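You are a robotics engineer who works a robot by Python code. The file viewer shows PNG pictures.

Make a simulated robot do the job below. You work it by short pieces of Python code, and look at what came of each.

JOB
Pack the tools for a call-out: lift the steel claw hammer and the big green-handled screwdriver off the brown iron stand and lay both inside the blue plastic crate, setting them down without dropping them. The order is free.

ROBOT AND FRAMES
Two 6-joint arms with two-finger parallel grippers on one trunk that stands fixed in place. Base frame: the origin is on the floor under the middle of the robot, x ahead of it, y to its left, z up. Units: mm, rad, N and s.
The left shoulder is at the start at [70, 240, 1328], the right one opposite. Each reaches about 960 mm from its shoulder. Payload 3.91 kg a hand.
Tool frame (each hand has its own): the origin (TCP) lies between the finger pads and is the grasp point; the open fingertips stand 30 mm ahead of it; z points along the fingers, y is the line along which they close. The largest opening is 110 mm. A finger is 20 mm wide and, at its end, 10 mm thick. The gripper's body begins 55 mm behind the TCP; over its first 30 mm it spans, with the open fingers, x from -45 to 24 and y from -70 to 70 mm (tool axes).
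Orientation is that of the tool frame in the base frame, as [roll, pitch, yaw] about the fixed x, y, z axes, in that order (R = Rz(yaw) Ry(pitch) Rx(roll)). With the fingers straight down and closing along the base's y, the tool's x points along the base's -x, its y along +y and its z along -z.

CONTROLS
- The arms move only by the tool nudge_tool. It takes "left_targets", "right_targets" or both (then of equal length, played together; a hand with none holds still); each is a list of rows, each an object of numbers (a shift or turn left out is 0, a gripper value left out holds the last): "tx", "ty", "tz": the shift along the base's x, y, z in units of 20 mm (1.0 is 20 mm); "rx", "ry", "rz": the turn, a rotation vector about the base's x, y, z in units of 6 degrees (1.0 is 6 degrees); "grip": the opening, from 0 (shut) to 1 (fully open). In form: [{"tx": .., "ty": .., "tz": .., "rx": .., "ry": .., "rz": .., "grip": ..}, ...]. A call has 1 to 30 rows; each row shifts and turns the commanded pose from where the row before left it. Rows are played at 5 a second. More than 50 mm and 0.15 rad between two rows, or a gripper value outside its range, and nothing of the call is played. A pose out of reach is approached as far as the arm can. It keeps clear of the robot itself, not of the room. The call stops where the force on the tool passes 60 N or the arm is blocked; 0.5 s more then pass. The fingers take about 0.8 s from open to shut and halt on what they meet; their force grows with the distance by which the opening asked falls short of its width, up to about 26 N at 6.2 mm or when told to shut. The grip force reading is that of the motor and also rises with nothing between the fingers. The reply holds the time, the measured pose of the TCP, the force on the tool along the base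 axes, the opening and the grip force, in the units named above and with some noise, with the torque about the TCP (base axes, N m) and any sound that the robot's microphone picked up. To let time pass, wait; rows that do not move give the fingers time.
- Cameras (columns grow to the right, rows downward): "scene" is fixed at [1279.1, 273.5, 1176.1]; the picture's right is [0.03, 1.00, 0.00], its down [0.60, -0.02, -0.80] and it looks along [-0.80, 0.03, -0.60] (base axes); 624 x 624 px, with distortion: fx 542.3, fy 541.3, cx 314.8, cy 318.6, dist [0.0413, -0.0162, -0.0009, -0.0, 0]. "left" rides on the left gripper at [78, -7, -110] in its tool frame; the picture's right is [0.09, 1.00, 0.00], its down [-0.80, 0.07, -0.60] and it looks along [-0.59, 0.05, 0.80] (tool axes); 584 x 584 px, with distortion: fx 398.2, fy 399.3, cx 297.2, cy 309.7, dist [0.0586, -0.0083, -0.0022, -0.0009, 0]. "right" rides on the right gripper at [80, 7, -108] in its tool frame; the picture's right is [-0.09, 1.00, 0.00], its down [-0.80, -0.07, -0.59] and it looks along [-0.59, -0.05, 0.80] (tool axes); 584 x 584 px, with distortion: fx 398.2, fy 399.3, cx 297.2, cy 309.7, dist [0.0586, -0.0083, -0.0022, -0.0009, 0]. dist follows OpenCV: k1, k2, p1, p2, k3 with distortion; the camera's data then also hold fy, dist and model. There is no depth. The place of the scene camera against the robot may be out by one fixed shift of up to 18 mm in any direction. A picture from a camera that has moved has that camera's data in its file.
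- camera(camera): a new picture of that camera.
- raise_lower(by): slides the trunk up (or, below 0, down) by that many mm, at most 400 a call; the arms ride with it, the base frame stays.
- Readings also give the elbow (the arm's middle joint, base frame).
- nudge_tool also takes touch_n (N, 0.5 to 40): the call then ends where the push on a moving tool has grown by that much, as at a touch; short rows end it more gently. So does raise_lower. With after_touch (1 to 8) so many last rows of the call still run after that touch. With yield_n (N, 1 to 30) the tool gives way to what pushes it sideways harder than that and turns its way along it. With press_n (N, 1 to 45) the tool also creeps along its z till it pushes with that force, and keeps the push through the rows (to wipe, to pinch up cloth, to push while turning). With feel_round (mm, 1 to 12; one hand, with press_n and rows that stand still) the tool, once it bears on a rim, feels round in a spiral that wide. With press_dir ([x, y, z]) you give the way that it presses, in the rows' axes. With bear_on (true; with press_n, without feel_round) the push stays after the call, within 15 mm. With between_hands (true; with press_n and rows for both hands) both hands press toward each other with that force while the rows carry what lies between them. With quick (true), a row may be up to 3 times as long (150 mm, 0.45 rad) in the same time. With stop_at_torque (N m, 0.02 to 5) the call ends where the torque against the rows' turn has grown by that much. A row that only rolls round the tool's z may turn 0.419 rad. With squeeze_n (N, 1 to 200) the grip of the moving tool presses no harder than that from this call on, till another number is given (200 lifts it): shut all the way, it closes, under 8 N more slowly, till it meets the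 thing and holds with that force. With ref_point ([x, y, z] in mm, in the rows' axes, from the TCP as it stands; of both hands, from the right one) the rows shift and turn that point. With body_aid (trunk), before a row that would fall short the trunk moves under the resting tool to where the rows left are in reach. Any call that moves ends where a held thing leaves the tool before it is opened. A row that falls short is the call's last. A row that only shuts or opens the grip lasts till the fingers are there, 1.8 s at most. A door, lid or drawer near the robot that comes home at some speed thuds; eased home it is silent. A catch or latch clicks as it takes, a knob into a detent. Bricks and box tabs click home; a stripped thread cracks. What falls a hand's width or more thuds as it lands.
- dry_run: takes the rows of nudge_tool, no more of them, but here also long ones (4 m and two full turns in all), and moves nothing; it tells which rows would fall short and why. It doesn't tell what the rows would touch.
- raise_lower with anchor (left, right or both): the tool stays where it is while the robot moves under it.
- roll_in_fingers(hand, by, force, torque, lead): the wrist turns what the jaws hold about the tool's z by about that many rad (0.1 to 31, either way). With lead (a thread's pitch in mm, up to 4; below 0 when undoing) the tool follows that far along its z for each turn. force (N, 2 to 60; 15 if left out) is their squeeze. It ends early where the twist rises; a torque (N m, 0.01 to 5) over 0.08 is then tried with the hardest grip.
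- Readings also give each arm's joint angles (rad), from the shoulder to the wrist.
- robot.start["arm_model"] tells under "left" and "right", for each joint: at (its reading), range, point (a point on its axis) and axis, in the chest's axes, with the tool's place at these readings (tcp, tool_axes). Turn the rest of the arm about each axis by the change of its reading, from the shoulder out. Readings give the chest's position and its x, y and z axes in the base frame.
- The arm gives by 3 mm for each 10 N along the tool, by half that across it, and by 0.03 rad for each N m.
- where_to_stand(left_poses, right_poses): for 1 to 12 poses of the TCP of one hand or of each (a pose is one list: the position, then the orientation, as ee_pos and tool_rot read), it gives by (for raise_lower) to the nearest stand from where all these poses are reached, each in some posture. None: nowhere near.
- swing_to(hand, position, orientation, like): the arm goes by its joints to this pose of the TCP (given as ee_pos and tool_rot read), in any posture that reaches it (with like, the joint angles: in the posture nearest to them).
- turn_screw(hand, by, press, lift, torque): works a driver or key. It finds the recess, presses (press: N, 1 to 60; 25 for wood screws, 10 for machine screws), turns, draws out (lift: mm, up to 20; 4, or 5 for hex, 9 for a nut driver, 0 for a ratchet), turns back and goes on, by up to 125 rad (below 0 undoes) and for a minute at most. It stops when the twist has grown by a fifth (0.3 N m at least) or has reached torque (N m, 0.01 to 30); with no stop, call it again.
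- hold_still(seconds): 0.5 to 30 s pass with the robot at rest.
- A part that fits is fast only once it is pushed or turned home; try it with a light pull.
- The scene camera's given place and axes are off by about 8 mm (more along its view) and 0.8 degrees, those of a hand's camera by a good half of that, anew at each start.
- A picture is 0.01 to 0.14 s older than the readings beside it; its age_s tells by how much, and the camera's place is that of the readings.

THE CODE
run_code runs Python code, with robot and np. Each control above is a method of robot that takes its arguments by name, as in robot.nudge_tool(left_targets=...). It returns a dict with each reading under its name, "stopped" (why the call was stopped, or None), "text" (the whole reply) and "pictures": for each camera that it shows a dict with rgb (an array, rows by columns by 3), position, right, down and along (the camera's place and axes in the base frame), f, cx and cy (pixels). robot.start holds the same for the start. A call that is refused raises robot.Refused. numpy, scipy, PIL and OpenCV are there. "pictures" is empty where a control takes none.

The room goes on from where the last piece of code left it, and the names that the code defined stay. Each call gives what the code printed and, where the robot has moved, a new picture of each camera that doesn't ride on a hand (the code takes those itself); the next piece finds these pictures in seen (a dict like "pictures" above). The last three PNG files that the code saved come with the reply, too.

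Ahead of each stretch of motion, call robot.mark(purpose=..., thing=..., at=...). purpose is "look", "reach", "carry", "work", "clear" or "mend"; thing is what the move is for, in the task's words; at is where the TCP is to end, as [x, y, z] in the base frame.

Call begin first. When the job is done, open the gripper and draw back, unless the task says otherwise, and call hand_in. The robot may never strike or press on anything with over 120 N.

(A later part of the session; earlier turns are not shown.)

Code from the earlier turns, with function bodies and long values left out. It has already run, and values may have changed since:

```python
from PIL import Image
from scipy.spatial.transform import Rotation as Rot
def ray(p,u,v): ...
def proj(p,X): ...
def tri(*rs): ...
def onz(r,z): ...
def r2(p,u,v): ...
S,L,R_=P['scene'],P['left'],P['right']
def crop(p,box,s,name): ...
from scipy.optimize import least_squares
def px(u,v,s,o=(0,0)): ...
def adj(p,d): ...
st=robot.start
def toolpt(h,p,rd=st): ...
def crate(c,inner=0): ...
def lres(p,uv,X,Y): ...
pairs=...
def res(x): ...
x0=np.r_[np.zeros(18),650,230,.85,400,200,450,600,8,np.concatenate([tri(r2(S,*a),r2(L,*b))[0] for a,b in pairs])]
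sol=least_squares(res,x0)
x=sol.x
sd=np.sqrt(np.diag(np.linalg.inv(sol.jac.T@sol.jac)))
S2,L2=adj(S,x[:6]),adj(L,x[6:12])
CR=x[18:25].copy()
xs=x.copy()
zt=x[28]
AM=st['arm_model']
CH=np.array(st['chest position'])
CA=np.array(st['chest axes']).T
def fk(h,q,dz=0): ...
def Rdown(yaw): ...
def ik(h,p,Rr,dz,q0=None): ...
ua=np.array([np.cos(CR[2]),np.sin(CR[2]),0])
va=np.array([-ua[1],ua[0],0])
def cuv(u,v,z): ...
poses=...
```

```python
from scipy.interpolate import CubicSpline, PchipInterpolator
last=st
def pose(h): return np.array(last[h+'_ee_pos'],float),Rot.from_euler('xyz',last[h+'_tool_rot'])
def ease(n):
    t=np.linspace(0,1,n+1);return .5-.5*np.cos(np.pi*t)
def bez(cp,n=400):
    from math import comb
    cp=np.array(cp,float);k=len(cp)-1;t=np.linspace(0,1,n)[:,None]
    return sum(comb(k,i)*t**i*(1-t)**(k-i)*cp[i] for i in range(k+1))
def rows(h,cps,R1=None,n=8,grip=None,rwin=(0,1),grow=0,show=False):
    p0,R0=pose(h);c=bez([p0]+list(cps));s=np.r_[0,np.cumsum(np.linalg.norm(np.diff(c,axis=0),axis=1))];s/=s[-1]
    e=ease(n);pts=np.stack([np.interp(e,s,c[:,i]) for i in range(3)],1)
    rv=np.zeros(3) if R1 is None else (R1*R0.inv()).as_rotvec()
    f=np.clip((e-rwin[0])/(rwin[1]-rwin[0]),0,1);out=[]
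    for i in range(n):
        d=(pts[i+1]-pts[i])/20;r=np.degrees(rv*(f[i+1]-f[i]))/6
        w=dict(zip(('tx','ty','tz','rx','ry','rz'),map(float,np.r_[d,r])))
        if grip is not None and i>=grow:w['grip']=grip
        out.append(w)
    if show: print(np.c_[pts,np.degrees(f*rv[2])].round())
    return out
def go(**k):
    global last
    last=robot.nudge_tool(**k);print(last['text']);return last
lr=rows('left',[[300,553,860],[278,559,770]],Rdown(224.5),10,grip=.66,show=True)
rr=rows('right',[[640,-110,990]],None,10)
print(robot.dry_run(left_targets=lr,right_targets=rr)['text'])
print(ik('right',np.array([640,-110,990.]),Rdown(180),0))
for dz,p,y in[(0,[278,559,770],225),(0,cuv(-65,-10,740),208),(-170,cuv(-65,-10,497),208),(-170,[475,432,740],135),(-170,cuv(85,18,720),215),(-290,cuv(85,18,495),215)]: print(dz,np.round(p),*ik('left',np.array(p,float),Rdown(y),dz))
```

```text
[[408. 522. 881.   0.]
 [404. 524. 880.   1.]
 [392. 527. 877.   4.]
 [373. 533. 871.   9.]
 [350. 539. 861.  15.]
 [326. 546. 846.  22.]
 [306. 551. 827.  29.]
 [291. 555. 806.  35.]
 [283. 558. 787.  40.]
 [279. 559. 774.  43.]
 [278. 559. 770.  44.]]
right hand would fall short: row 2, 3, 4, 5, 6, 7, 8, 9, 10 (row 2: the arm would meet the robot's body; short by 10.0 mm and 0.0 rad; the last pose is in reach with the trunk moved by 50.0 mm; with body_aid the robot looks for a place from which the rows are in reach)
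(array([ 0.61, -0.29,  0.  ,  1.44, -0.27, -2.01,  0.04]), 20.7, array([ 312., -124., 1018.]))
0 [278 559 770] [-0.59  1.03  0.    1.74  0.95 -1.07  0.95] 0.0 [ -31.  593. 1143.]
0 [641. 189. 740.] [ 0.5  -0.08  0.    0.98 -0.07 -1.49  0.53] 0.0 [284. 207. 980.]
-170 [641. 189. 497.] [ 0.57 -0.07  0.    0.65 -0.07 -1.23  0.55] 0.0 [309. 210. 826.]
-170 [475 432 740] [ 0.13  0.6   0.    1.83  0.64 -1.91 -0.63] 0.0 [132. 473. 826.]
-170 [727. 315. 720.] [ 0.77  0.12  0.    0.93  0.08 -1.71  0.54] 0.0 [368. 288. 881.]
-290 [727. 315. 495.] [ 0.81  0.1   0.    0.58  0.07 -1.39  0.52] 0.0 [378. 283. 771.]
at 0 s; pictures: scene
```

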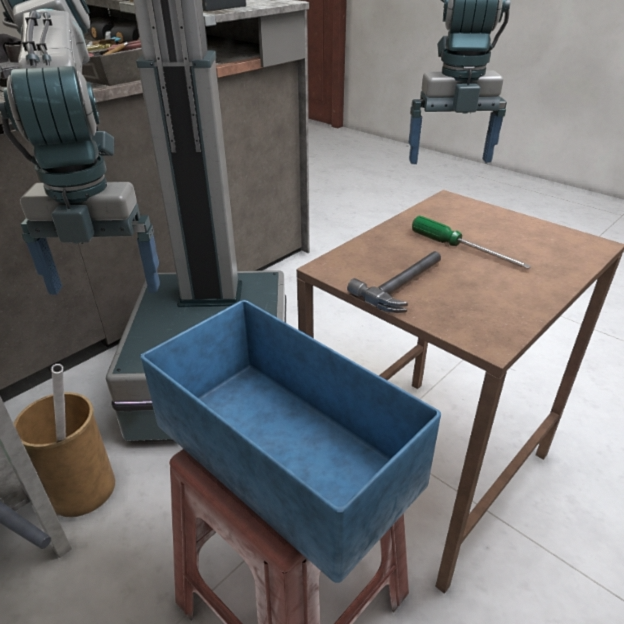

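```python
rr=rows('right',[[700,-70,840],[700,-120,960]],None,10)
print(robot.dry_run(left_targets=lr,right_targets=rr)['text'])
print(ik('right',np.array([700,-120,960.]),Rdown(180),0))
print(proj(R_,[[700,-190,640],[700,-50,640],[600,-120,760]])*2, proj(S2,[[700,-190,640],[700,-50,640],[360,-170,660]])*2)
```

```text
every row is in reach
(array([ 0.74, -0.21,  0.  ,  1.17, -0.16, -1.92,  0.09]), 0.0, array([ 356., -154., 1047.]))
[[   4.39  373.25]
 [ 385.38  346.71]
 [-345.32  -10.87]] [[-62.7  778.07]
 [143.98 772.58]
 [126.5  510.97]]
at 0 s; pictures: scene
```

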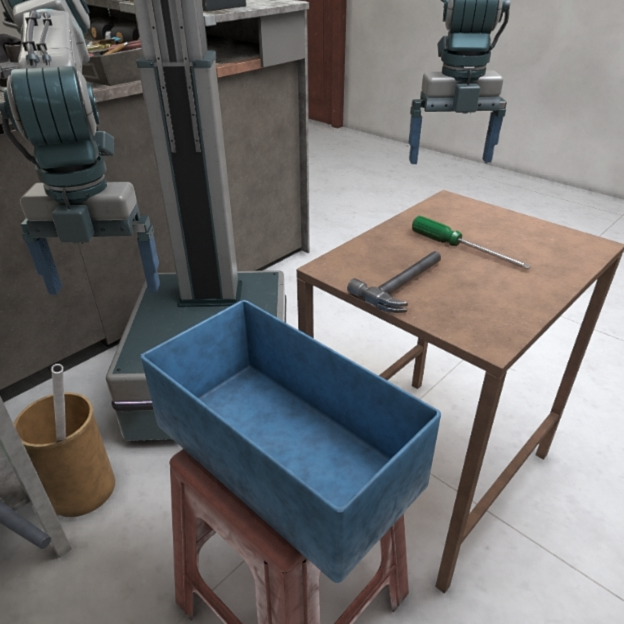

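```python
robot.mark(purpose="reach",thing="big green-handled screwdriver",at=[278,559,674])
go(left_targets=lr,right_targets=rr)
def shot(c,name):
    p=robot.camera(camera=c)['pictures'][c];im=Image.fromarray(p['rgb']);im.resize((im.width*2,im.height*2),Image.LANCZOS).save(name);return p
La=shot('left','a.png');Ra=shot('right','b.png')
```

```text
time_s: 3.5
left_ee_pos: [278.1, 557.8, 770.0]
left_tool_rot: [-3.142, -0.004, -2.367]
left_wrist_force: [-0.8, -0.8, -0.3]
left_wrist_torque: [0.01, 0.0, -0.02]
left_gripper_width: 72.8
left_grasp_force: 0.1
left_joint angles: [-0.606, 1.047, 0.0, 1.751, 0.955, -1.063, 0.951]
left_elbow: [-29.8, 593.9, 1150.7]
right_ee_pos: [699.1, -123.2, 961.7]
right_tool_rot: [-3.141, -0.002, 3.141]
right_wrist_force: [0.0, 0.7, -0.3]
right_wrist_torque: [0.02, 0.02, 0.03]
right_gripper_width: 109.9
right_grasp_force: 0.0
right_joint angles: [0.737, -0.208, 0.0, 1.19, -0.164, -1.932, 0.082]
right_elbow: [353.1, -155.1, 1042.9]
left joints allow a turn about the tool's z of: [3.84, -1.92]
right joints allow a turn about the tool's z of: [2.793, -2.967]
trunk travel left (down, up): [-823.0, 117.0]
chest position: [3.5, 2.8, 1327.3]
chest axes: [[1.0, 0.0, -0.0022], [0.0, 1.0, -0.0017], [0.0022, 0.0017, 1.0]]
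at 3 s; pictures: scene, a.png, b.png
```

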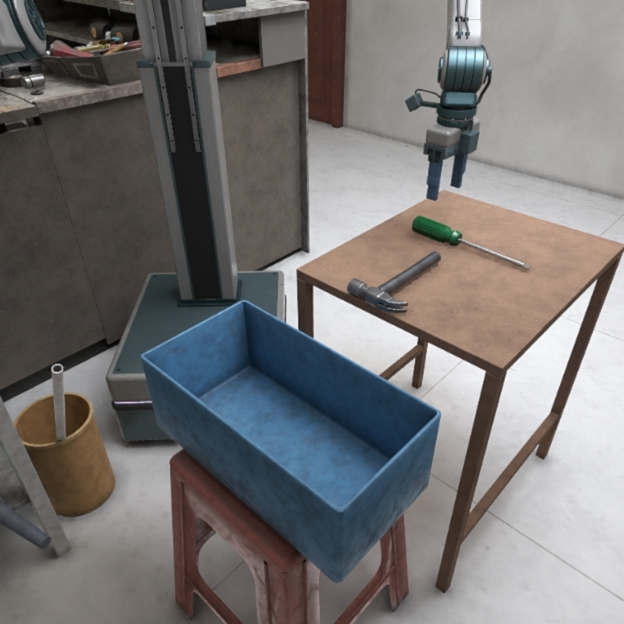

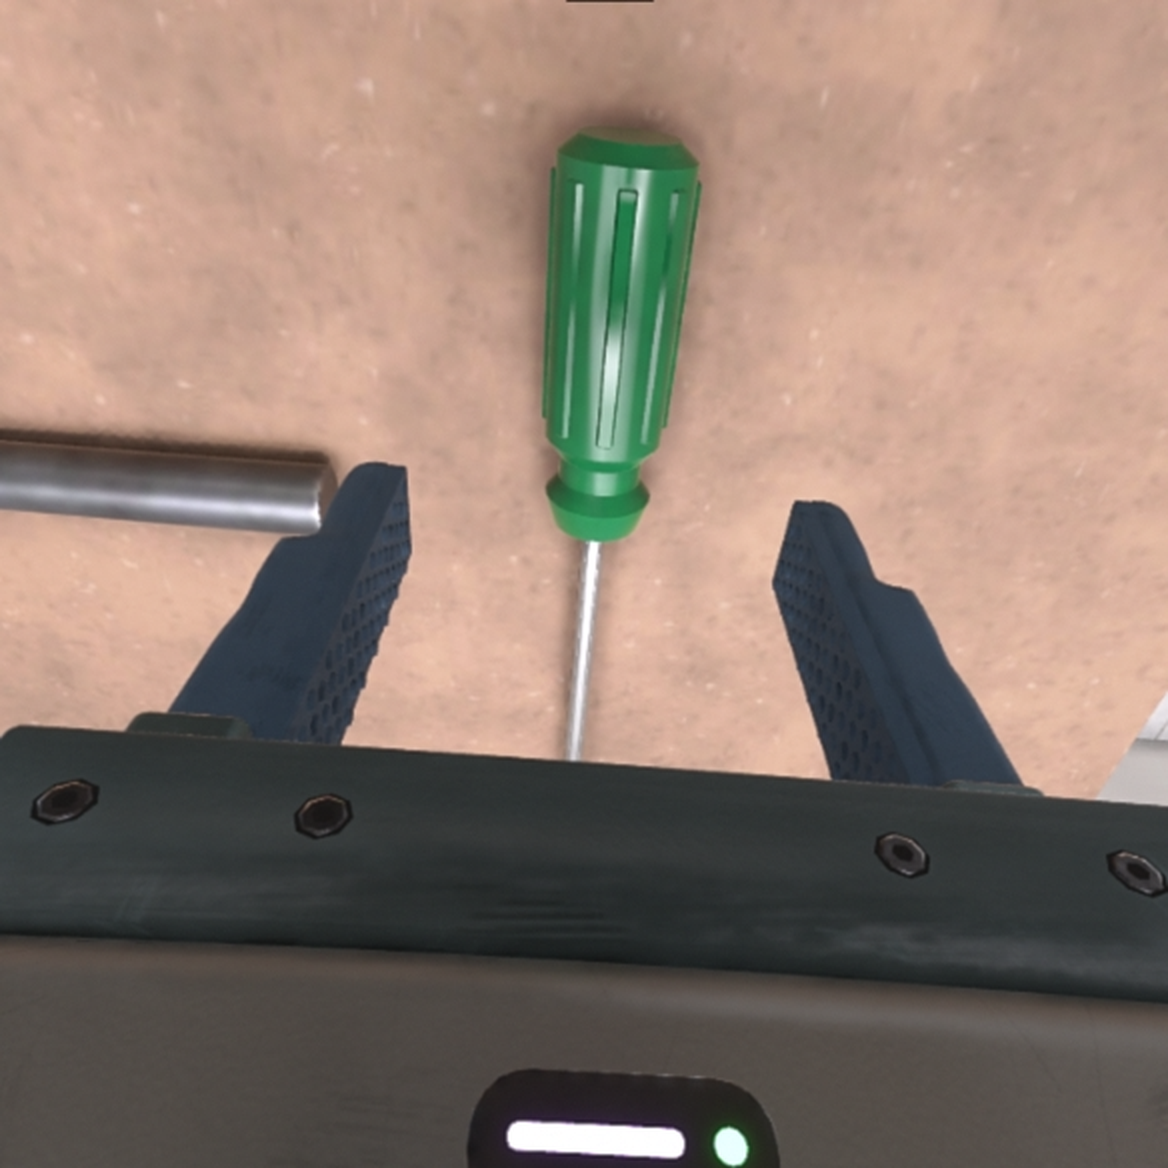

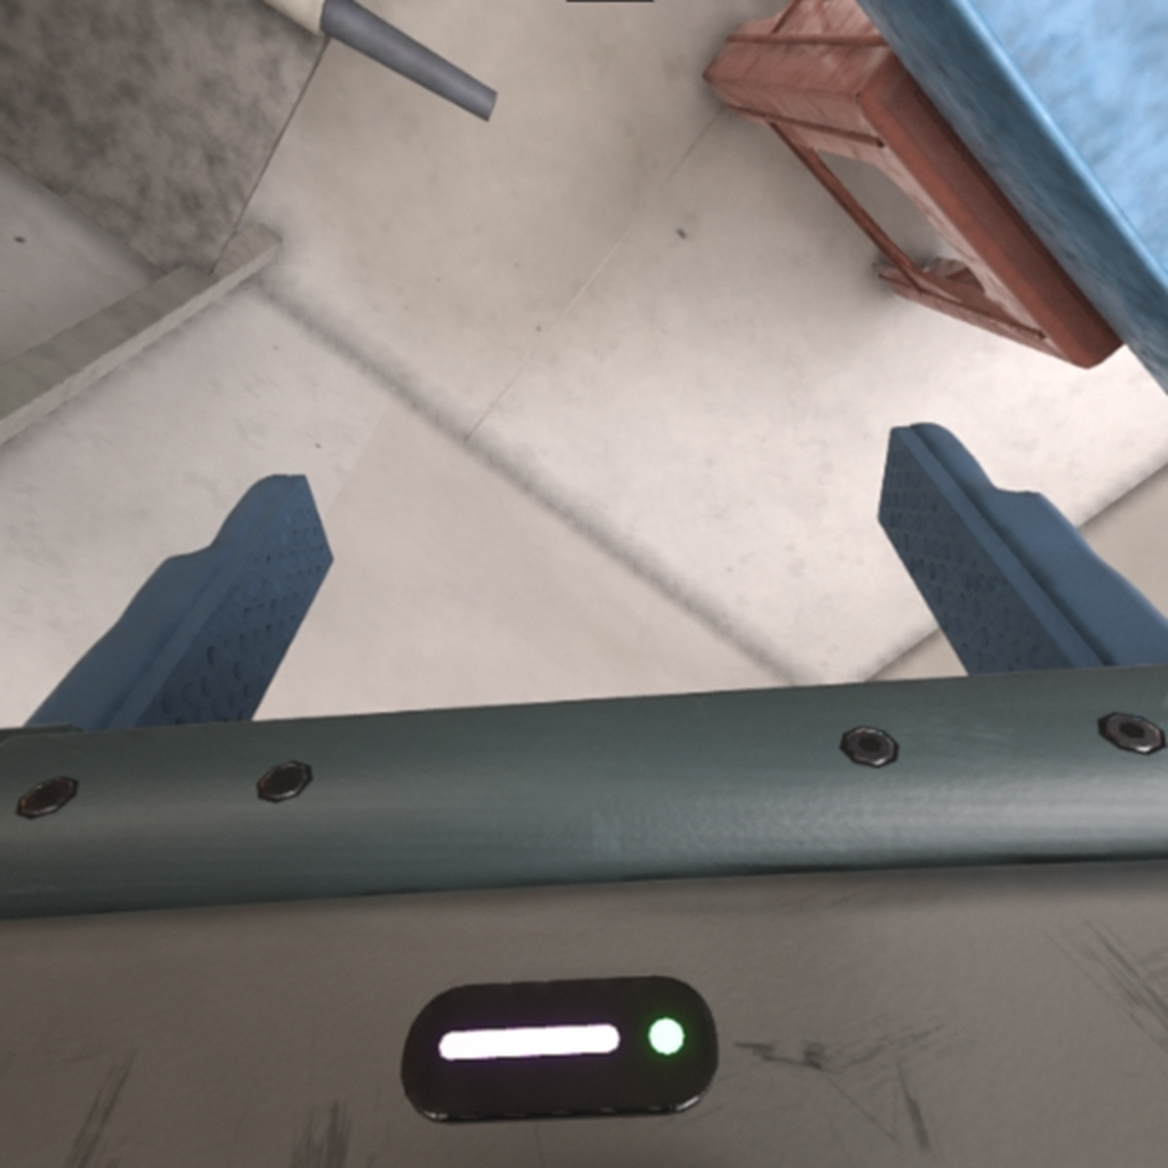

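```python
R0l=Rot.from_euler('xyz',st['left_tool_rot'])
dl_t=np.r_[R0l.inv().apply(xs[6:9]),R0l.inv().apply(xs[9:12])]
def adjL(p):
    Rr=pose('left')[1];return adj(p,np.r_[Rr.apply(dl_t[:3]),Rr.apply(dl_t[3:])])
La2=adjL(La);rdA=last
print('ham end',tri(r2(La2,328,497),r2(L2,641,168)),tri(r2(La2,328,497),r2(S2,875,513)))
print('butt',tri(r2(La2,630,143),ray(S2,*px(512,168,6,(330,195)))))
print('neck',tri(r2(La2,599,470),ray(S2,*px(722,248,6,(330,195)))))
for n,uv in dict(l1=(551,168),r1=(702,181),l2=(542,416),r2=(667,427),s1=(593,545),s2=(574,757)).items(): print(n,onz(r2(La2,*uv),656),onz(r2(La,*uv),656))
# grey leg near the right hand
def plane(p,a,b):
    o,d=r2(p,*a);n=np.cross(d,r2(p,*b)[1]);return o,n/np.linalg.norm(n)
print('leg foot',tri(r2(R_,107,283),r2(Ra,283,240),r2(S2,140,1100)))
o,n=plane(S2,(140,1100),(3,795))
for uv in[(283,240),(0,428)]:
    a,d=r2(Ra,*uv);print(a+d*((o-a)@n)/(d@n))
Sa=seen['scene'];crop(Sa,(395,70,500,250),7,'a.png')
print([( (proj(S2,toolpt('left',[-9,y,30],last))[0]-[395,70]+.5)*7) for y in(-46,-36.4,36.4,46)])
print((proj(S2,La2['position'])[0]-[395,70]+.5)*7)
```

```text
ham end (array([372.7, 533.8, 648.1]), [0.3, 0.3]) (array([371.4, 535.4, 651. ]), [1.8, 1.8])
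butt (array([237.1, 519.5, 656.8]), [1.3, 1.3])
neck (array([297.2, 579.2, 655.6]), [1.0, 1.0])
l1 [255.1 512.4 656. ] [254.8 513.5 656. ]
r1 [228.9 538.4 656. ] [228.2 539.9 656. ]
l2 [299.  556.4 656. ] [299.3 557.9 656. ]
r2 [273.2 582.6 656. ] [273.3 584.7 656. ]
s1 [315.9 599.  656. ] [316.6 601.1 656. ]
s2 [385.2 668.4 656. ] [386.9 671.2 656. ]
leg foot (array([ 730.5, -273.4,  335.5]), [39.1, 108.5, 147.1])
[ 650.24 -184.65  882.53]
[ 649.51 -183.83  984.35]
[array([277.93, 921.34]), array([297.88, 910.62]), array([442.64, 832.77]), array([460.92, 822.94])]
[155.47 295.84]
at 3 s; pictures: a.png
```

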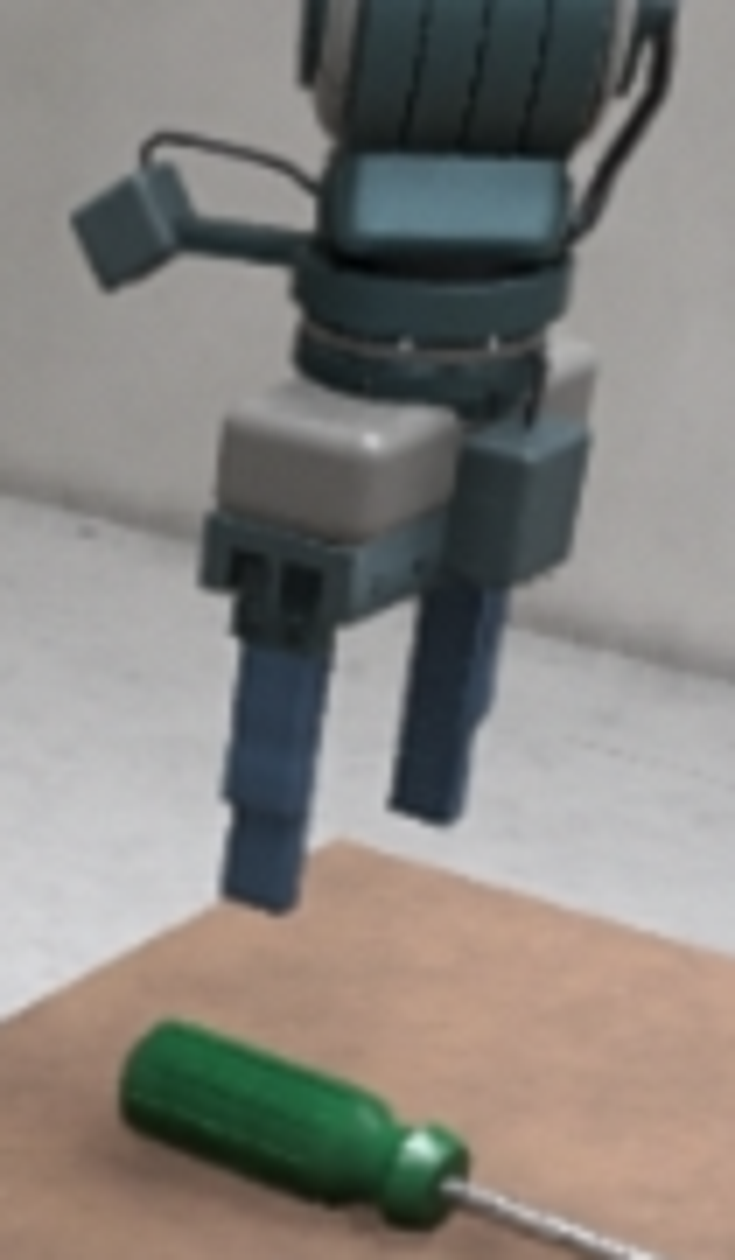

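```python
print('foot in right pics',tri(r2(R_,107,283),r2(Ra,283,240)),onz(r2(Ra,283,240),0))
for uv in[(141,1098),(118,1115)]:print('foot in scene',onz(r2(S2,*uv),0))
F=onz(r2(S2,141,1098),0)
print(proj(S2,[F+[0,0,z] for z in(0,200,400,500,600,800)])*2)
F2=onz(r2(Ra,283,240),0)
print(proj(Ra,[F2+[0,0,z] for z in(0,200,400,500,600,800)])*2)
print([p.round() for p in fk('right',last['right_joint angles'])[2]])
for z in(700,800,900):
    print(z,[onz(r2(S2,0,v),z) for v in(300,400,500,600,700)],[onz(r2(Ra,0,v),z) for v in(0,300)])
crop(Sa,(0,0,200,624),2,'a.png')
```

```text
foot in right pics (array([ 799.4, -510.7,    9.9]), [0.9, 0.9]) [ 800.2 -514.5    0. ]
foot in scene [ 551.6 -265.9    0. ]
foot in scene [ 571.2 -284.8    0. ]
[[ 140.5  1097.5 ]
 [  90.06  989.8 ]
 [  27.53  857.65]
 [  -9.79  779.51]
 [ -52.31  691.09]
 [-158.02  473.45]]
[[ 282.43  239.5 ]
 [ 221.05  282.11]
 [ 129.2   344.89]
 [  63.54  389.09]
 [ -24.3   447.46]
 [-336.09  649.9 ]]
[array([  70., -166., 1328.]), array([  70., -240., 1328.]), array([ 151., -214., 1239.]), array([ 355., -155., 1045.]), array([ 469., -142., 1067.]), array([ 697., -123., 1154.]), array([ 697., -123., 1099.])]
700 [array([-111.8, -469.9,  700. ]), array([ 193.9, -341.7,  700. ]), array([ 408.4, -251.5,  700. ]), array([ 567.1, -184.6,  700. ]), array([ 689.1, -132.9,  700. ])] [array([ 600.2, -326.2,  700. ]), array([ 696.7, -381.7,  700. ])]
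800 [array([ 183.7, -311.7,  800. ]), array([ 424.2, -210.8,  800. ]), array([ 593. , -139.8,  800. ]), array([717.9, -87.1, 800. ]), array([813.9, -46.4, 800. ])] [array([ 605.1, -269. ,  800. ]), array([ 675.5, -309.5,  800. ])]
900 [array([ 479.1, -153.5,  900. ]), array([654.5, -79.9, 900. ]), array([777.6, -28.1, 900. ]), array([868.7,  10.3, 900. ]), array([938.7,  40. , 900. ])] [array([ 610. , -211.9,  900. ]), array([ 654.4, -237.4,  900. ])]
at 3 s; pictures: a.png
```

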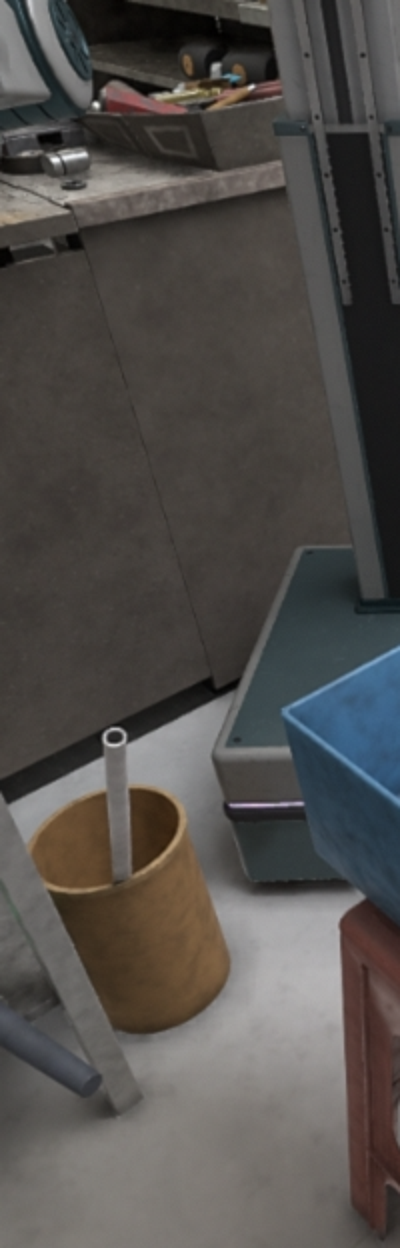

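```python
robot.mark(purpose="reach",thing="big green-handled screwdriver",at=[278,561.5,674])
go(left_targets=rows('left',[[278,561.5,730],[278,561.5,674]],Rdown(225),7)+[dict(grip=0)])
Lb=shot('left','a.png')
```

```text
time_s: 6.1
left_ee_pos: [277.6, 560.9, 675.5]
left_tool_rot: [-3.141, 0.003, -2.36]
left_wrist_force: [-0.7, 0.7, 1.6]
left_wrist_torque: [0.01, 0.07, -0.01]
left_gripper_width: 33.2
left_grasp_force: 26.2
left_joint angles: [-0.426, 0.763, 0.0, 1.48, 0.791, -1.077, 0.714]
left_elbow: [-34.5, 523.5, 1050.8]
right_ee_pos: [698.2, -121.2, 962.5]
right_tool_rot: [-3.141, -0.002, 3.141]
right_wrist_force: [0.8, 0.6, 0.3]
right_wrist_torque: [-0.03, -0.01, 0.0]
right_gripper_width: 109.9
right_grasp_force: 0.0
right_joint angles: [0.737, -0.209, 0.0, 1.19, -0.166, -1.934, 0.082]
right_elbow: [353.8, -155.5, 1045.9]
left joints allow a turn about the tool's z of: [3.665, -2.269]
trunk travel left (down, up): [-823.0, 117.0]
chest position: [3.3, 2.6, 1327.3]
chest axes: [[1.0, 0.0001, -0.0021], [-0.0001, 1.0, -0.0016], [0.0021, 0.0016, 1.0]]
at 6 s; pictures: scene, a.png
```

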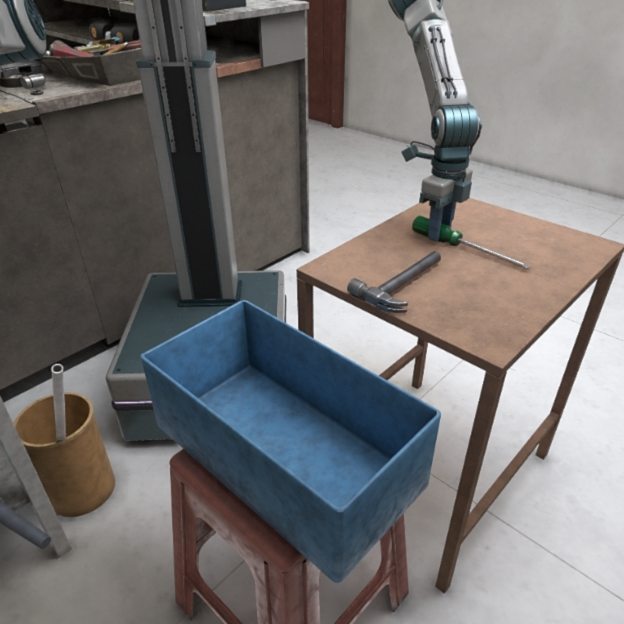

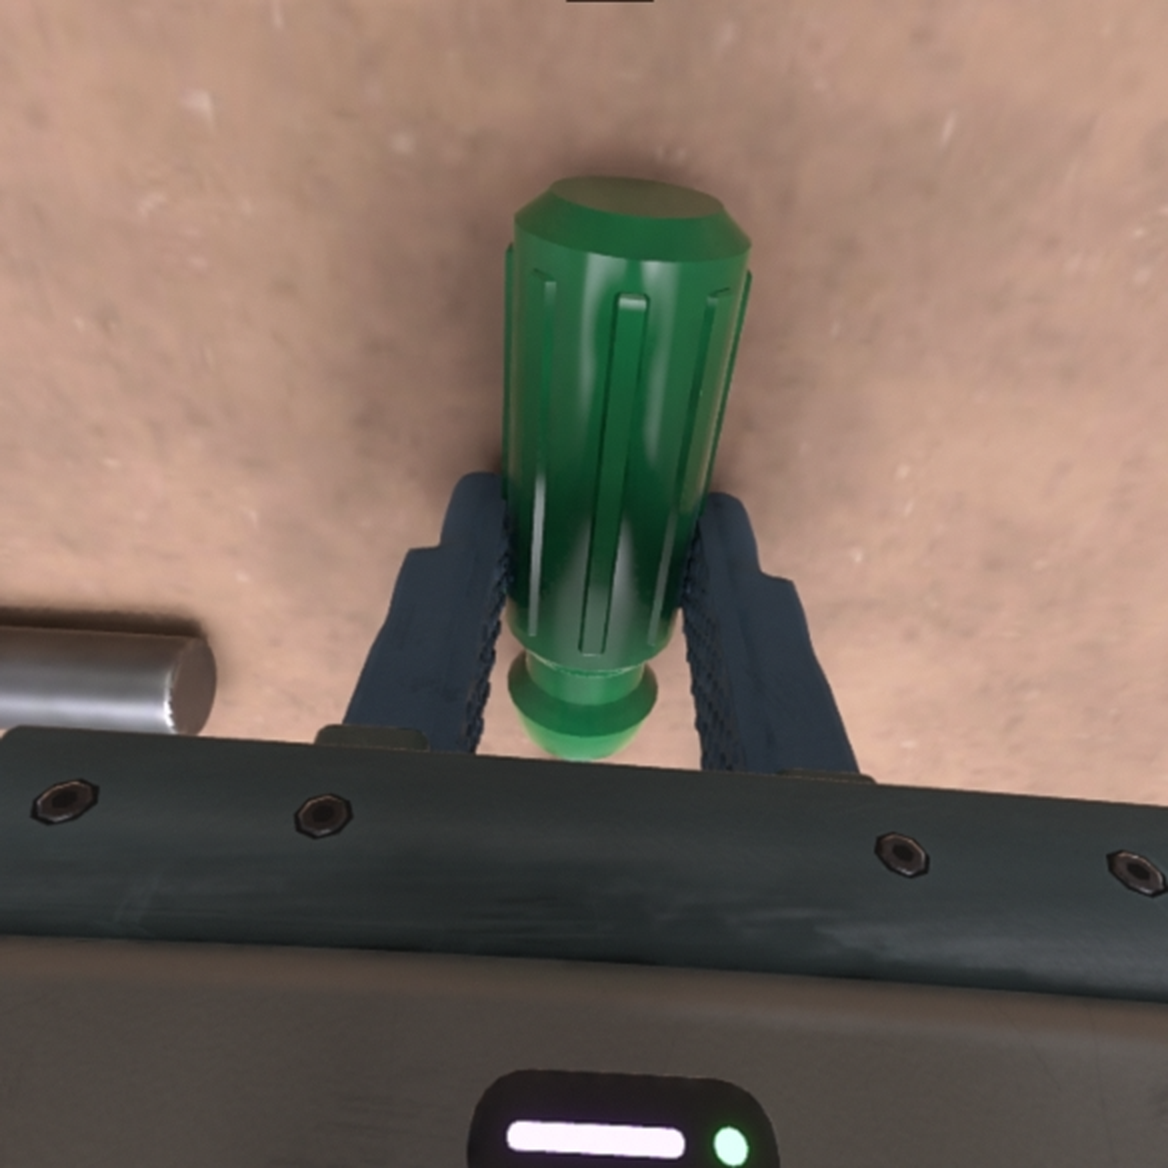

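```python
SP=cuv(-65,-10,501)
p0=pose('left')[0]
lr=rows('left',[p0+[0,0,110],p0+[0,0,110],[SP[0]-30,SP[1]+30,770],[SP[0],SP[1],715]],Rdown(208),20,rwin=(.15,.95),show=True)
d=robot.dry_run(left_targets=lr)['text'];print(d)
if d.startswith('every'):
    robot.mark(purpose="carry",thing="big green-handled screwdriver",at=[float(v) for v in SP])
    go(left_targets=lr)
    Lc=shot('left','a.png')
```

```text
[[278. 561. 676.  -0.]
 [278. 561. 679.  -0.]
 [278. 561. 690.  -0.]
 [278. 560. 708.  -0.]
 [283. 556. 731.  -0.]
 [297. 541. 752.  -0.]
 [320. 517. 763.  -1.]
 [347. 489. 768.  -3.]
 [377. 459. 770.  -4.]
 [408. 427. 770.  -6.]
 [441. 394. 768.  -7.]
 [473. 361. 765.  -9.]
 [504. 329. 761. -11.]
 [534. 299. 756. -12.]
 [561. 271. 751. -14.]
 [585. 246. 744. -15.]
 [605. 225. 738. -16.]
 [622. 209. 731. -17.]
 [633. 197. 724. -17.]
 [639. 191. 718. -17.]
 [641. 189. 715. -17.]]
every row is in reach
time_s: 11.3
left_ee_pos: [642.0, 190.0, 713.9]
left_tool_rot: [3.138, -0.001, -2.646]
left_wrist_force: [0.6, 0.0, -1.2]
left_wrist_torque: [0.02, 0.02, 0.0]
left_gripper_width: 33.1
left_grasp_force: 26.3
left_joint angles: [0.504, -0.079, 0.0, 0.915, -0.072, -1.422, 0.545]
left_elbow: [285.8, 205.7, 978.5]
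right_ee_pos: [699.9, -122.1, 961.0]
right_tool_rot: [-3.141, -0.002, 3.141]
right_wrist_force: [0.2, 0.4, -0.5]
right_wrist_torque: [0.0, 0.03, 0.01]
right_gripper_width: 109.9
right_grasp_force: 0.1
right_joint angles: [0.735, -0.211, 0.0, 1.197, -0.169, -1.936, 0.08]
right_elbow: [354.0, -155.8, 1044.7]
left joints allow a turn about the tool's z of: [3.491, -2.443]
trunk travel left (down, up): [-823.0, 117.0]
chest position: [5.3, 0.2, 1326.9]
chest axes: [[1.0, 0.0, -0.0039], [0.0, 1.0, -0.0003], [0.0039, 0.0003, 1.0]]
at 11 s; pictures: scene, a.png
```

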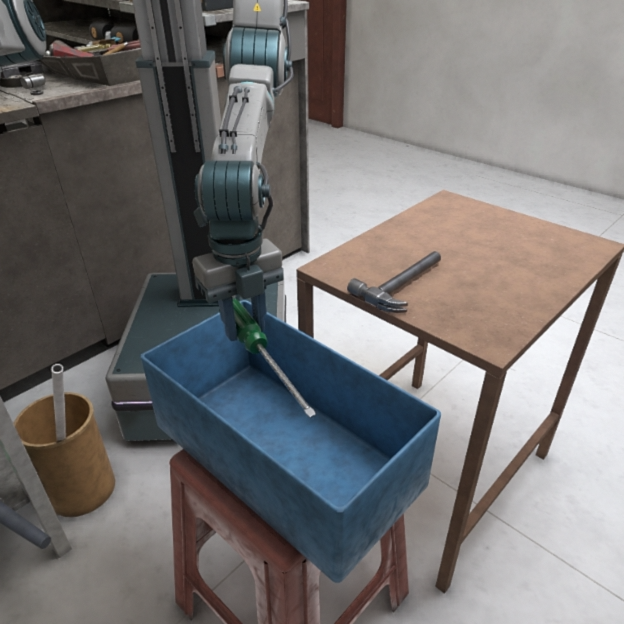

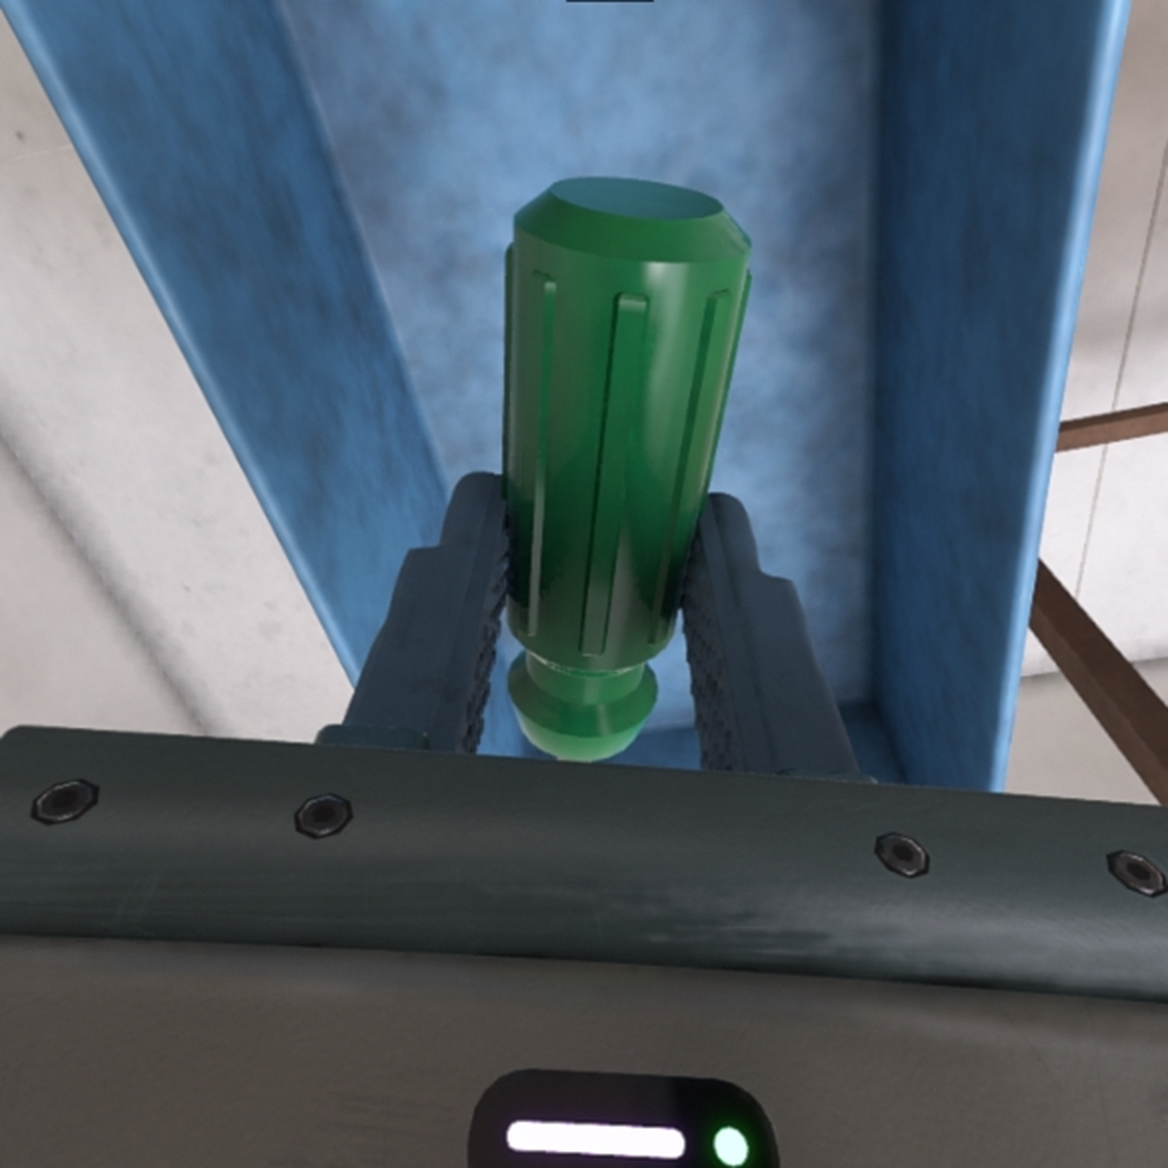

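```python
Lc2=adjL(Lc)
def uv_(X): return ((X-cuv(0,0,0))@np.array([ua,va]).T).round(1)
for p in[(10,0),(350,670),(1118,0),(1000,780)]:print('rim',uv_(onz(r2(Lc2,*p),618)))
for p in[(280,0),(445,500),(882,0),(873,700),(690,728)]:print('floor',uv_(onz(r2(Lc2,*p),465)))
print('tip',uv_(onz(ray(S2,312,416),690)))
for p in[[0,-70,0],[0,70,0],[110,-28,0],[110,14,0],[-198,0,0]]:print(p,uv_(toolpt('left',p,last)))
```

```text
rim [-164.9 -107.6]
rim [   9.6 -109.5]
rim [-121.6  105.8]
rim [106.2 105.6]
floor [-166.  -102.1]
floor [  27.9 -107.4]
floor [-124.4  102.1]
floor [206.6 101.9]
floor [208.3  -7.9]
tip [127.1 -68.1]
[0, -70, 0] [-83.7 -77.1]
[0, 70, 0] [-43.3  57. ]
[110, -28, 0] [-176.9   -5.1]
[110, 14, 0] [-164.8   35.1]
[-198, 0, 0] [126.1 -67.2]
at 11 s; pictures: none, as the robot has not moved
```

```python
robot.mark(purpose="carry",thing="big green-handled screwdriver",at=[float(v) for v in SP])
last=robot.raise_lower(by=-190);print(last['text'])
if not last['stopped'] and np.linalg.norm(last['left_wrist_force'])<4:
    go(left_targets=[dict(tz=-.25)]*2+[dict(tz=-.12)]*11,touch_n=3)
Ld=shot('left','a.png')
```

```text
time_s: 14.2
left_ee_pos: [640.7, 190.6, 524.5]
left_tool_rot: [3.138, -0.001, -2.646]
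left_wrist_force: [-1.0, -0.8, -2.1]
left_wrist_torque: [0.0, -0.01, 0.0]
left_gripper_width: 33.1
left_grasp_force: 25.9
left_joint angles: [0.508, -0.079, 0.0, 0.915, -0.072, -1.424, 0.545]
left_elbow: [285.4, 207.5, 790.5]
right_ee_pos: [699.3, -123.0, 771.3]
right_tool_rot: [-3.141, -0.002, -3.14]
right_wrist_force: [-0.3, 0.0, 0.1]
right_wrist_torque: [0.0, 0.02, 0.0]
right_gripper_width: 109.9
right_grasp_force: 0.0
right_joint angles: [0.737, -0.211, 0.0, 1.196, -0.168, -1.937, 0.082]
right_elbow: [353.2, -154.1, 853.9]
trunk travel left (down, up): [-633.0, 307.0]
chest position: [2.8, 0.5, 1136.4]
chest axes: [[1.0, 0.0, -0.0036], [0.0, 1.0, -0.0003], [0.0036, 0.0003, 1.0]]
time_s: 16.6
left_ee_pos: [641.1, 190.2, 501.8]
left_tool_rot: [3.138, 0.001, -2.646]
left_wrist_force: [0.7, 0.9, -1.7]
left_wrist_torque: [0.0, 0.0, 0.01]
left_gripper_width: 33.1
left_grasp_force: 26.3
left_joint angles: [0.524, -0.077, 0.0, 0.824, -0.072, -1.347, 0.55]
left_elbow: [293.4, 209.9, 794.2]
right_ee_pos: [699.8, -122.7, 771.1]
right_tool_rot: [-3.141, -0.002, 3.141]
right_wrist_force: [1.1, 0.1, 0.5]
right_wrist_torque: [0.0, 0.01, -0.01]
right_gripper_width: 109.9
right_grasp_force: 0.0
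right_joint angles: [0.738, -0.211, 0.0, 1.194, -0.168, -1.936, 0.082]
right_elbow: [353.2, -154.1, 853.9]
left joints allow a turn about the tool's z of: [3.491, -2.443]
trunk travel left (down, up): [-633.0, 307.0]
chest position: [3.1, 0.4, 1136.2]
chest axes: [[1.0, 0.0, -0.0038], [0.0, 1.0, -0.0003], [0.0038, 0.0003, 1.0]]
stopped in row 10 (left hand): the force on the tool changed by as much as was asked; the commanded pose now lies on the row's line, as far along as the tool got
at 17 s; pictures: scene, a.png
```

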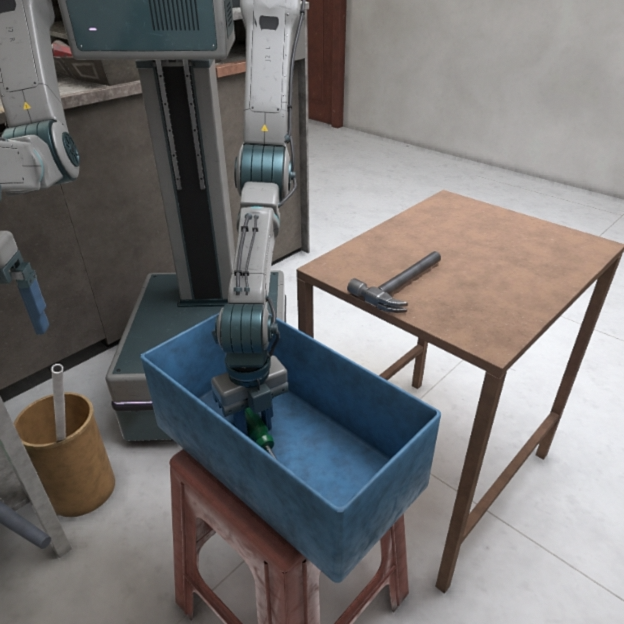

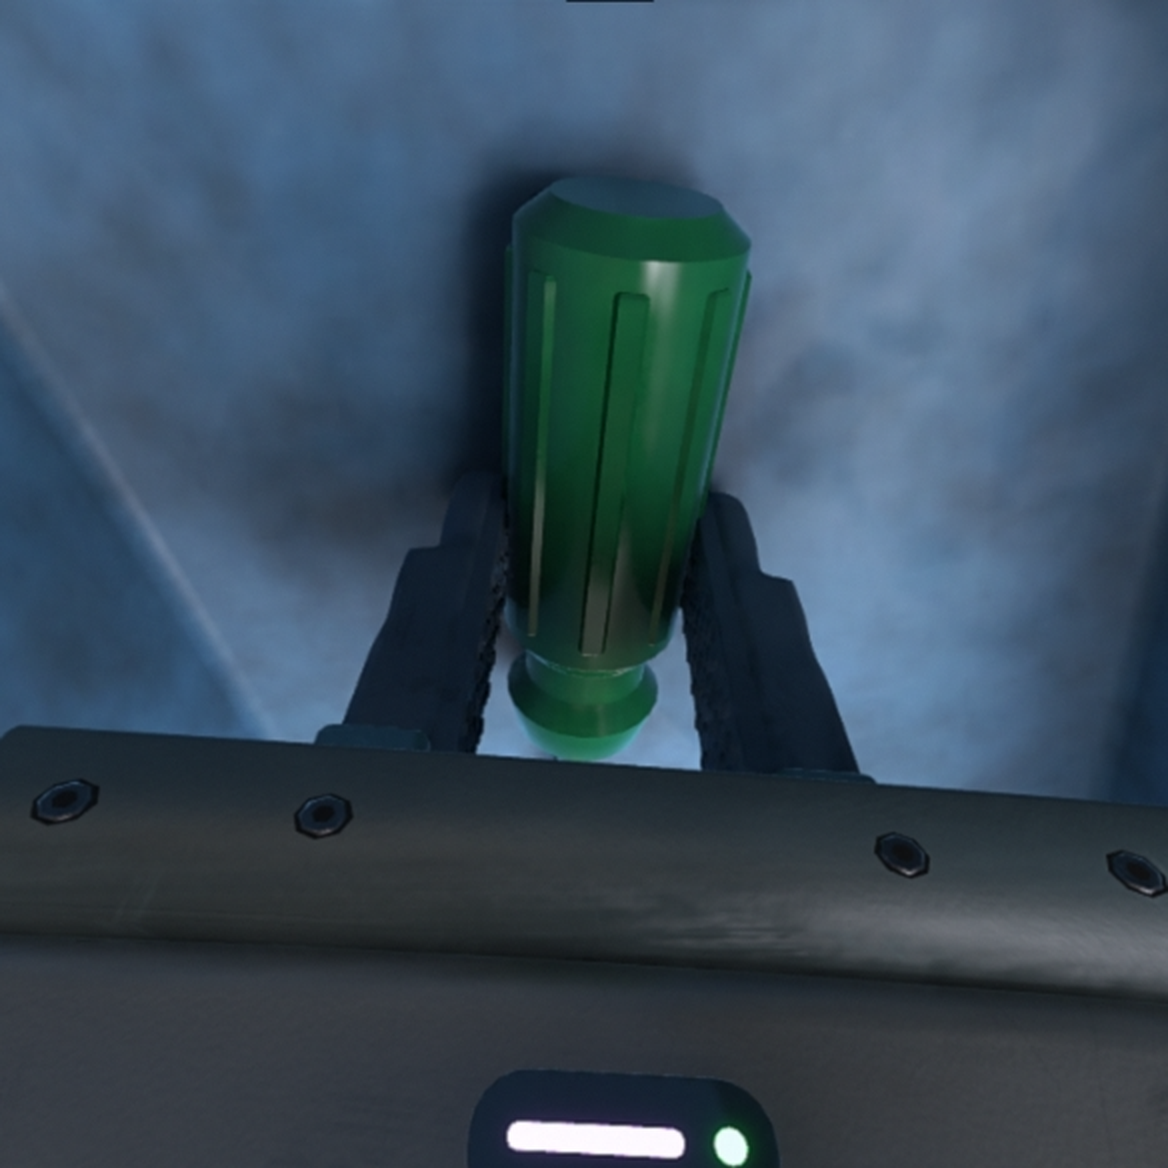

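```python
p0=pose('left')[0];up=np.array([p0[0],p0[1],675])
HG=np.array([480,426.8,672.])
robot.mark(purpose="clear",thing="big green-handled screwdriver",at=[float(v) for v in up])
go(left_targets=[dict(grip=.52)]+rows('left',[up],None,8))
Le=shot('left','b.png');Le2=adjL(Le)
if not last['stopped']:
    lr=rows('left',[up+[-15,22,55],[HG[0],HG[1],728]],Rdown(135.2),15,show=True)
    d=robot.dry_run(left_targets=lr)['text'];print(d)
    if d.startswith('every'):
        robot.mark(purpose="reach",thing="steel claw hammer",at=[float(v) for v in HG])
        go(left_targets=lr)
        Lf=shot('left','a.png');Lf2=adjL(Lf)
```

```text
time_s: 19.3
left_ee_pos: [641.1, 188.3, 676.2]
left_tool_rot: [3.138, -0.001, -2.646]
left_wrist_force: [0.1, 0.0, 0.4]
left_wrist_torque: [0.04, 0.02, 0.0]
left_gripper_width: 57.3
left_grasp_force: 0.1
left_joint angles: [0.51, -0.099, 0.0, 1.332, -0.093, -1.841, 0.518]
left_elbow: [288.4, 197.5, 792.3]
right_ee_pos: [699.5, -122.6, 771.2]
right_tool_rot: [-3.141, -0.002, 3.141]
right_wrist_force: [-0.7, 0.6, 0.2]
right_wrist_torque: [0.01, 0.01, 0.02]
right_gripper_width: 109.9
right_grasp_force: 0.1
right_joint angles: [0.737, -0.211, 0.0, 1.194, -0.168, -1.936, 0.082]
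right_elbow: [353.2, -154.1, 853.9]
left joints allow a turn about the tool's z of: [3.491, -2.443]
trunk travel left (down, up): [-633.0, 307.0]
chest position: [2.8, 0.3, 1136.3]
chest axes: [[1.0, 0.0, -0.0036], [0.0, 1.0, -0.0002], [0.0036, 0.0002, 1.0]]
[[641. 188. 676.  -0.]
 [640. 190. 679.  -1.]
 [637. 195. 686.  -3.]
 [630. 206. 696.  -7.]
 [619. 221. 704. -12.]
 [606. 242. 711. -18.]
 [590. 265. 717. -25.]
 [573. 290. 721. -33.]
 [555. 316. 724. -40.]
 [538. 341. 726. -48.]
 [522. 365. 727. -55.]
 [508. 386. 728. -61.]
 [496. 403. 728. -66.]
 [487. 416. 728. -70.]
 [482. 424. 728. -72.]
 [480. 427. 728. -73.]]
left hand would fall short: row 7, 8 (row 7: joint 5 at its end (1 is at the shoulder); short by 21.0 mm and 0.087 rad; another posture of the arm reaches the last pose; with body_aid the robot looks for a place from which the rows are in reach)
at 19 s; pictures: scene, b.png
```

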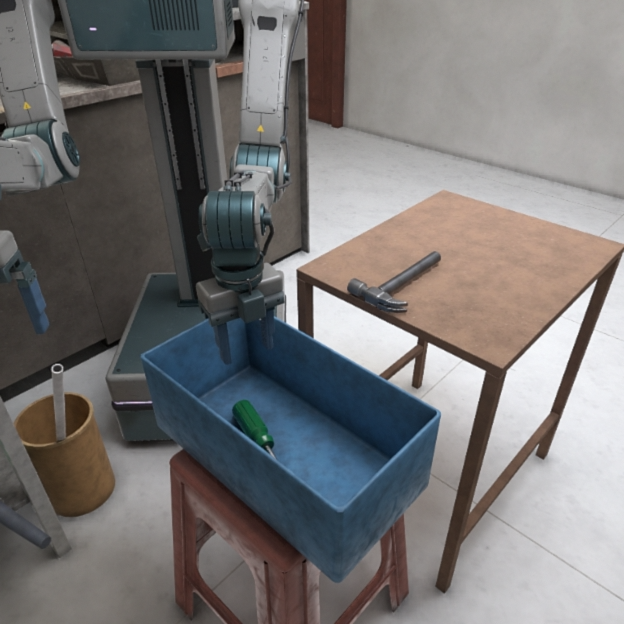

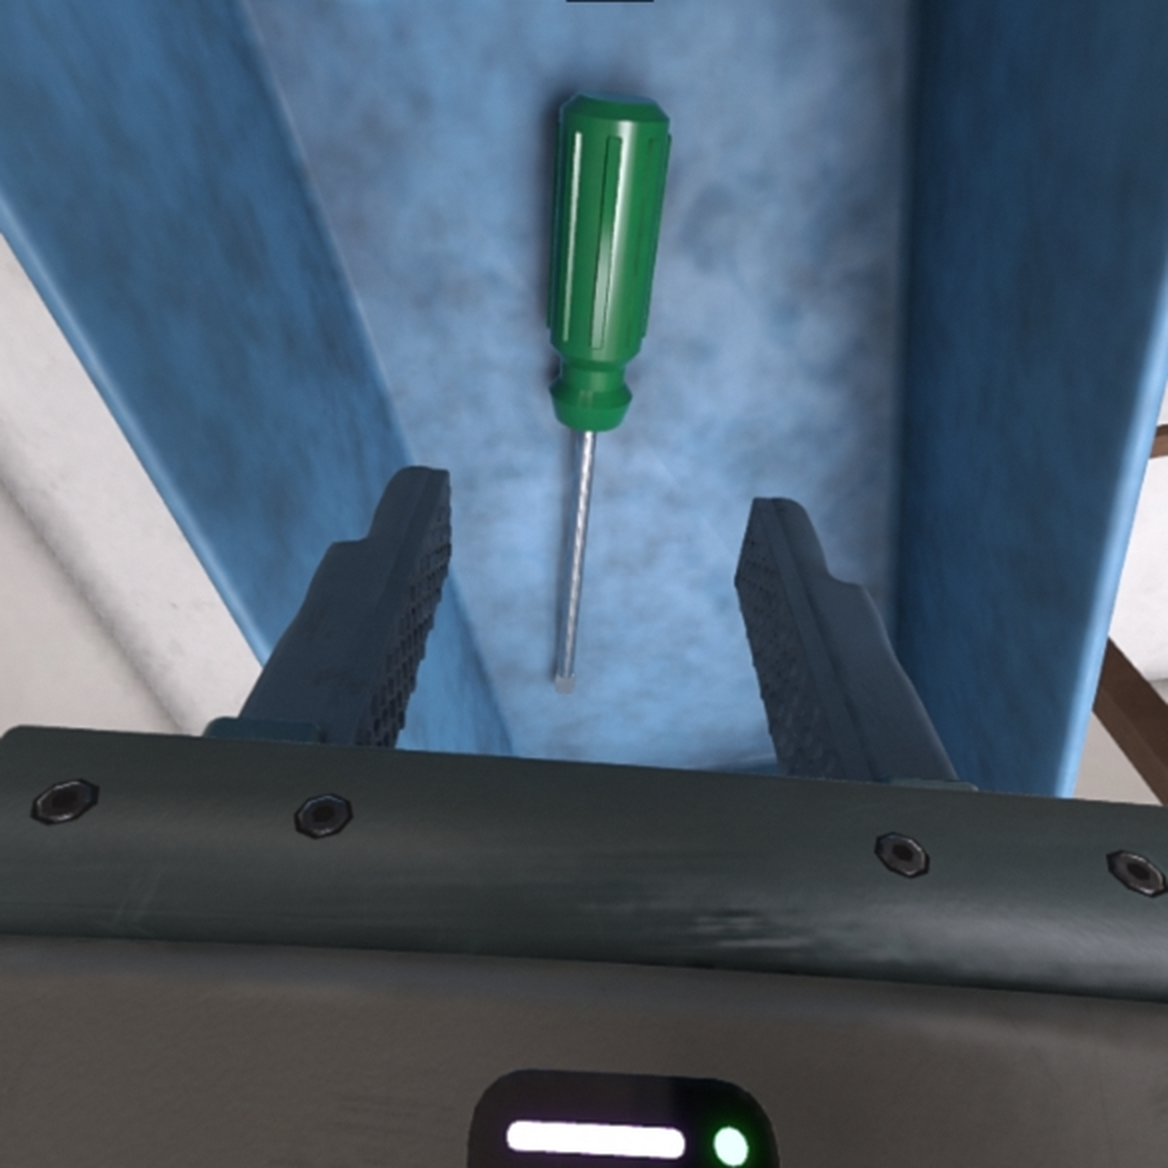

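```python
robot.mark(purpose="reach",thing="steel claw hammer",at=[float(v) for v in HG])
last=robot.raise_lower(by=55);print(last['left_ee_pos'],last['stopped'])
lr=rows('left',[[HG[0],HG[1],730]],Rdown(135.2),15)
d=robot.dry_run(left_targets=lr)['text'];print(d)
if d.startswith('every'):
    go(left_targets=lr)
    Lf=shot('left','a.png');Lf2=adjL(Lf)
```

```text
[639.8, 190.3, 728.0] None
every row is in reach
time_s: 24.3
left_ee_pos: [481.0, 426.0, 732.5]
left_tool_rot: [-3.14, 0.007, 2.358]
left_wrist_force: [-0.6, -0.6, 0.1]
left_wrist_torque: [0.02, -0.04, -0.02]
left_gripper_width: 57.3
left_grasp_force: 0.2
left_joint angles: [0.105, 0.545, 0.0, 1.763, 0.567, -1.833, -0.681]
left_elbow: [124.4, 454.2, 848.4]
right_ee_pos: [698.8, -121.9, 827.2]
right_tool_rot: [-3.141, -0.002, 3.141]
right_wrist_force: [-0.7, -0.5, -0.8]
right_wrist_torque: [0.02, -0.03, -0.01]
right_gripper_width: 109.9
right_grasp_force: 0.1
right_joint angles: [0.738, -0.209, 0.0, 1.192, -0.166, -1.936, 0.082]
right_elbow: [350.2, -154.6, 908.9]
left joints allow a turn about the tool's z of: [2.269, -3.665]
trunk travel left (down, up): [-688.0, 252.0]
chest position: [3.2, 1.1, 1193.0]
chest axes: [[1.0, 0.0, -0.003], [0.0, 1.0, -0.0013], [0.003, 0.0013, 1.0]]
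at 24 s; pictures: scene, a.png
```

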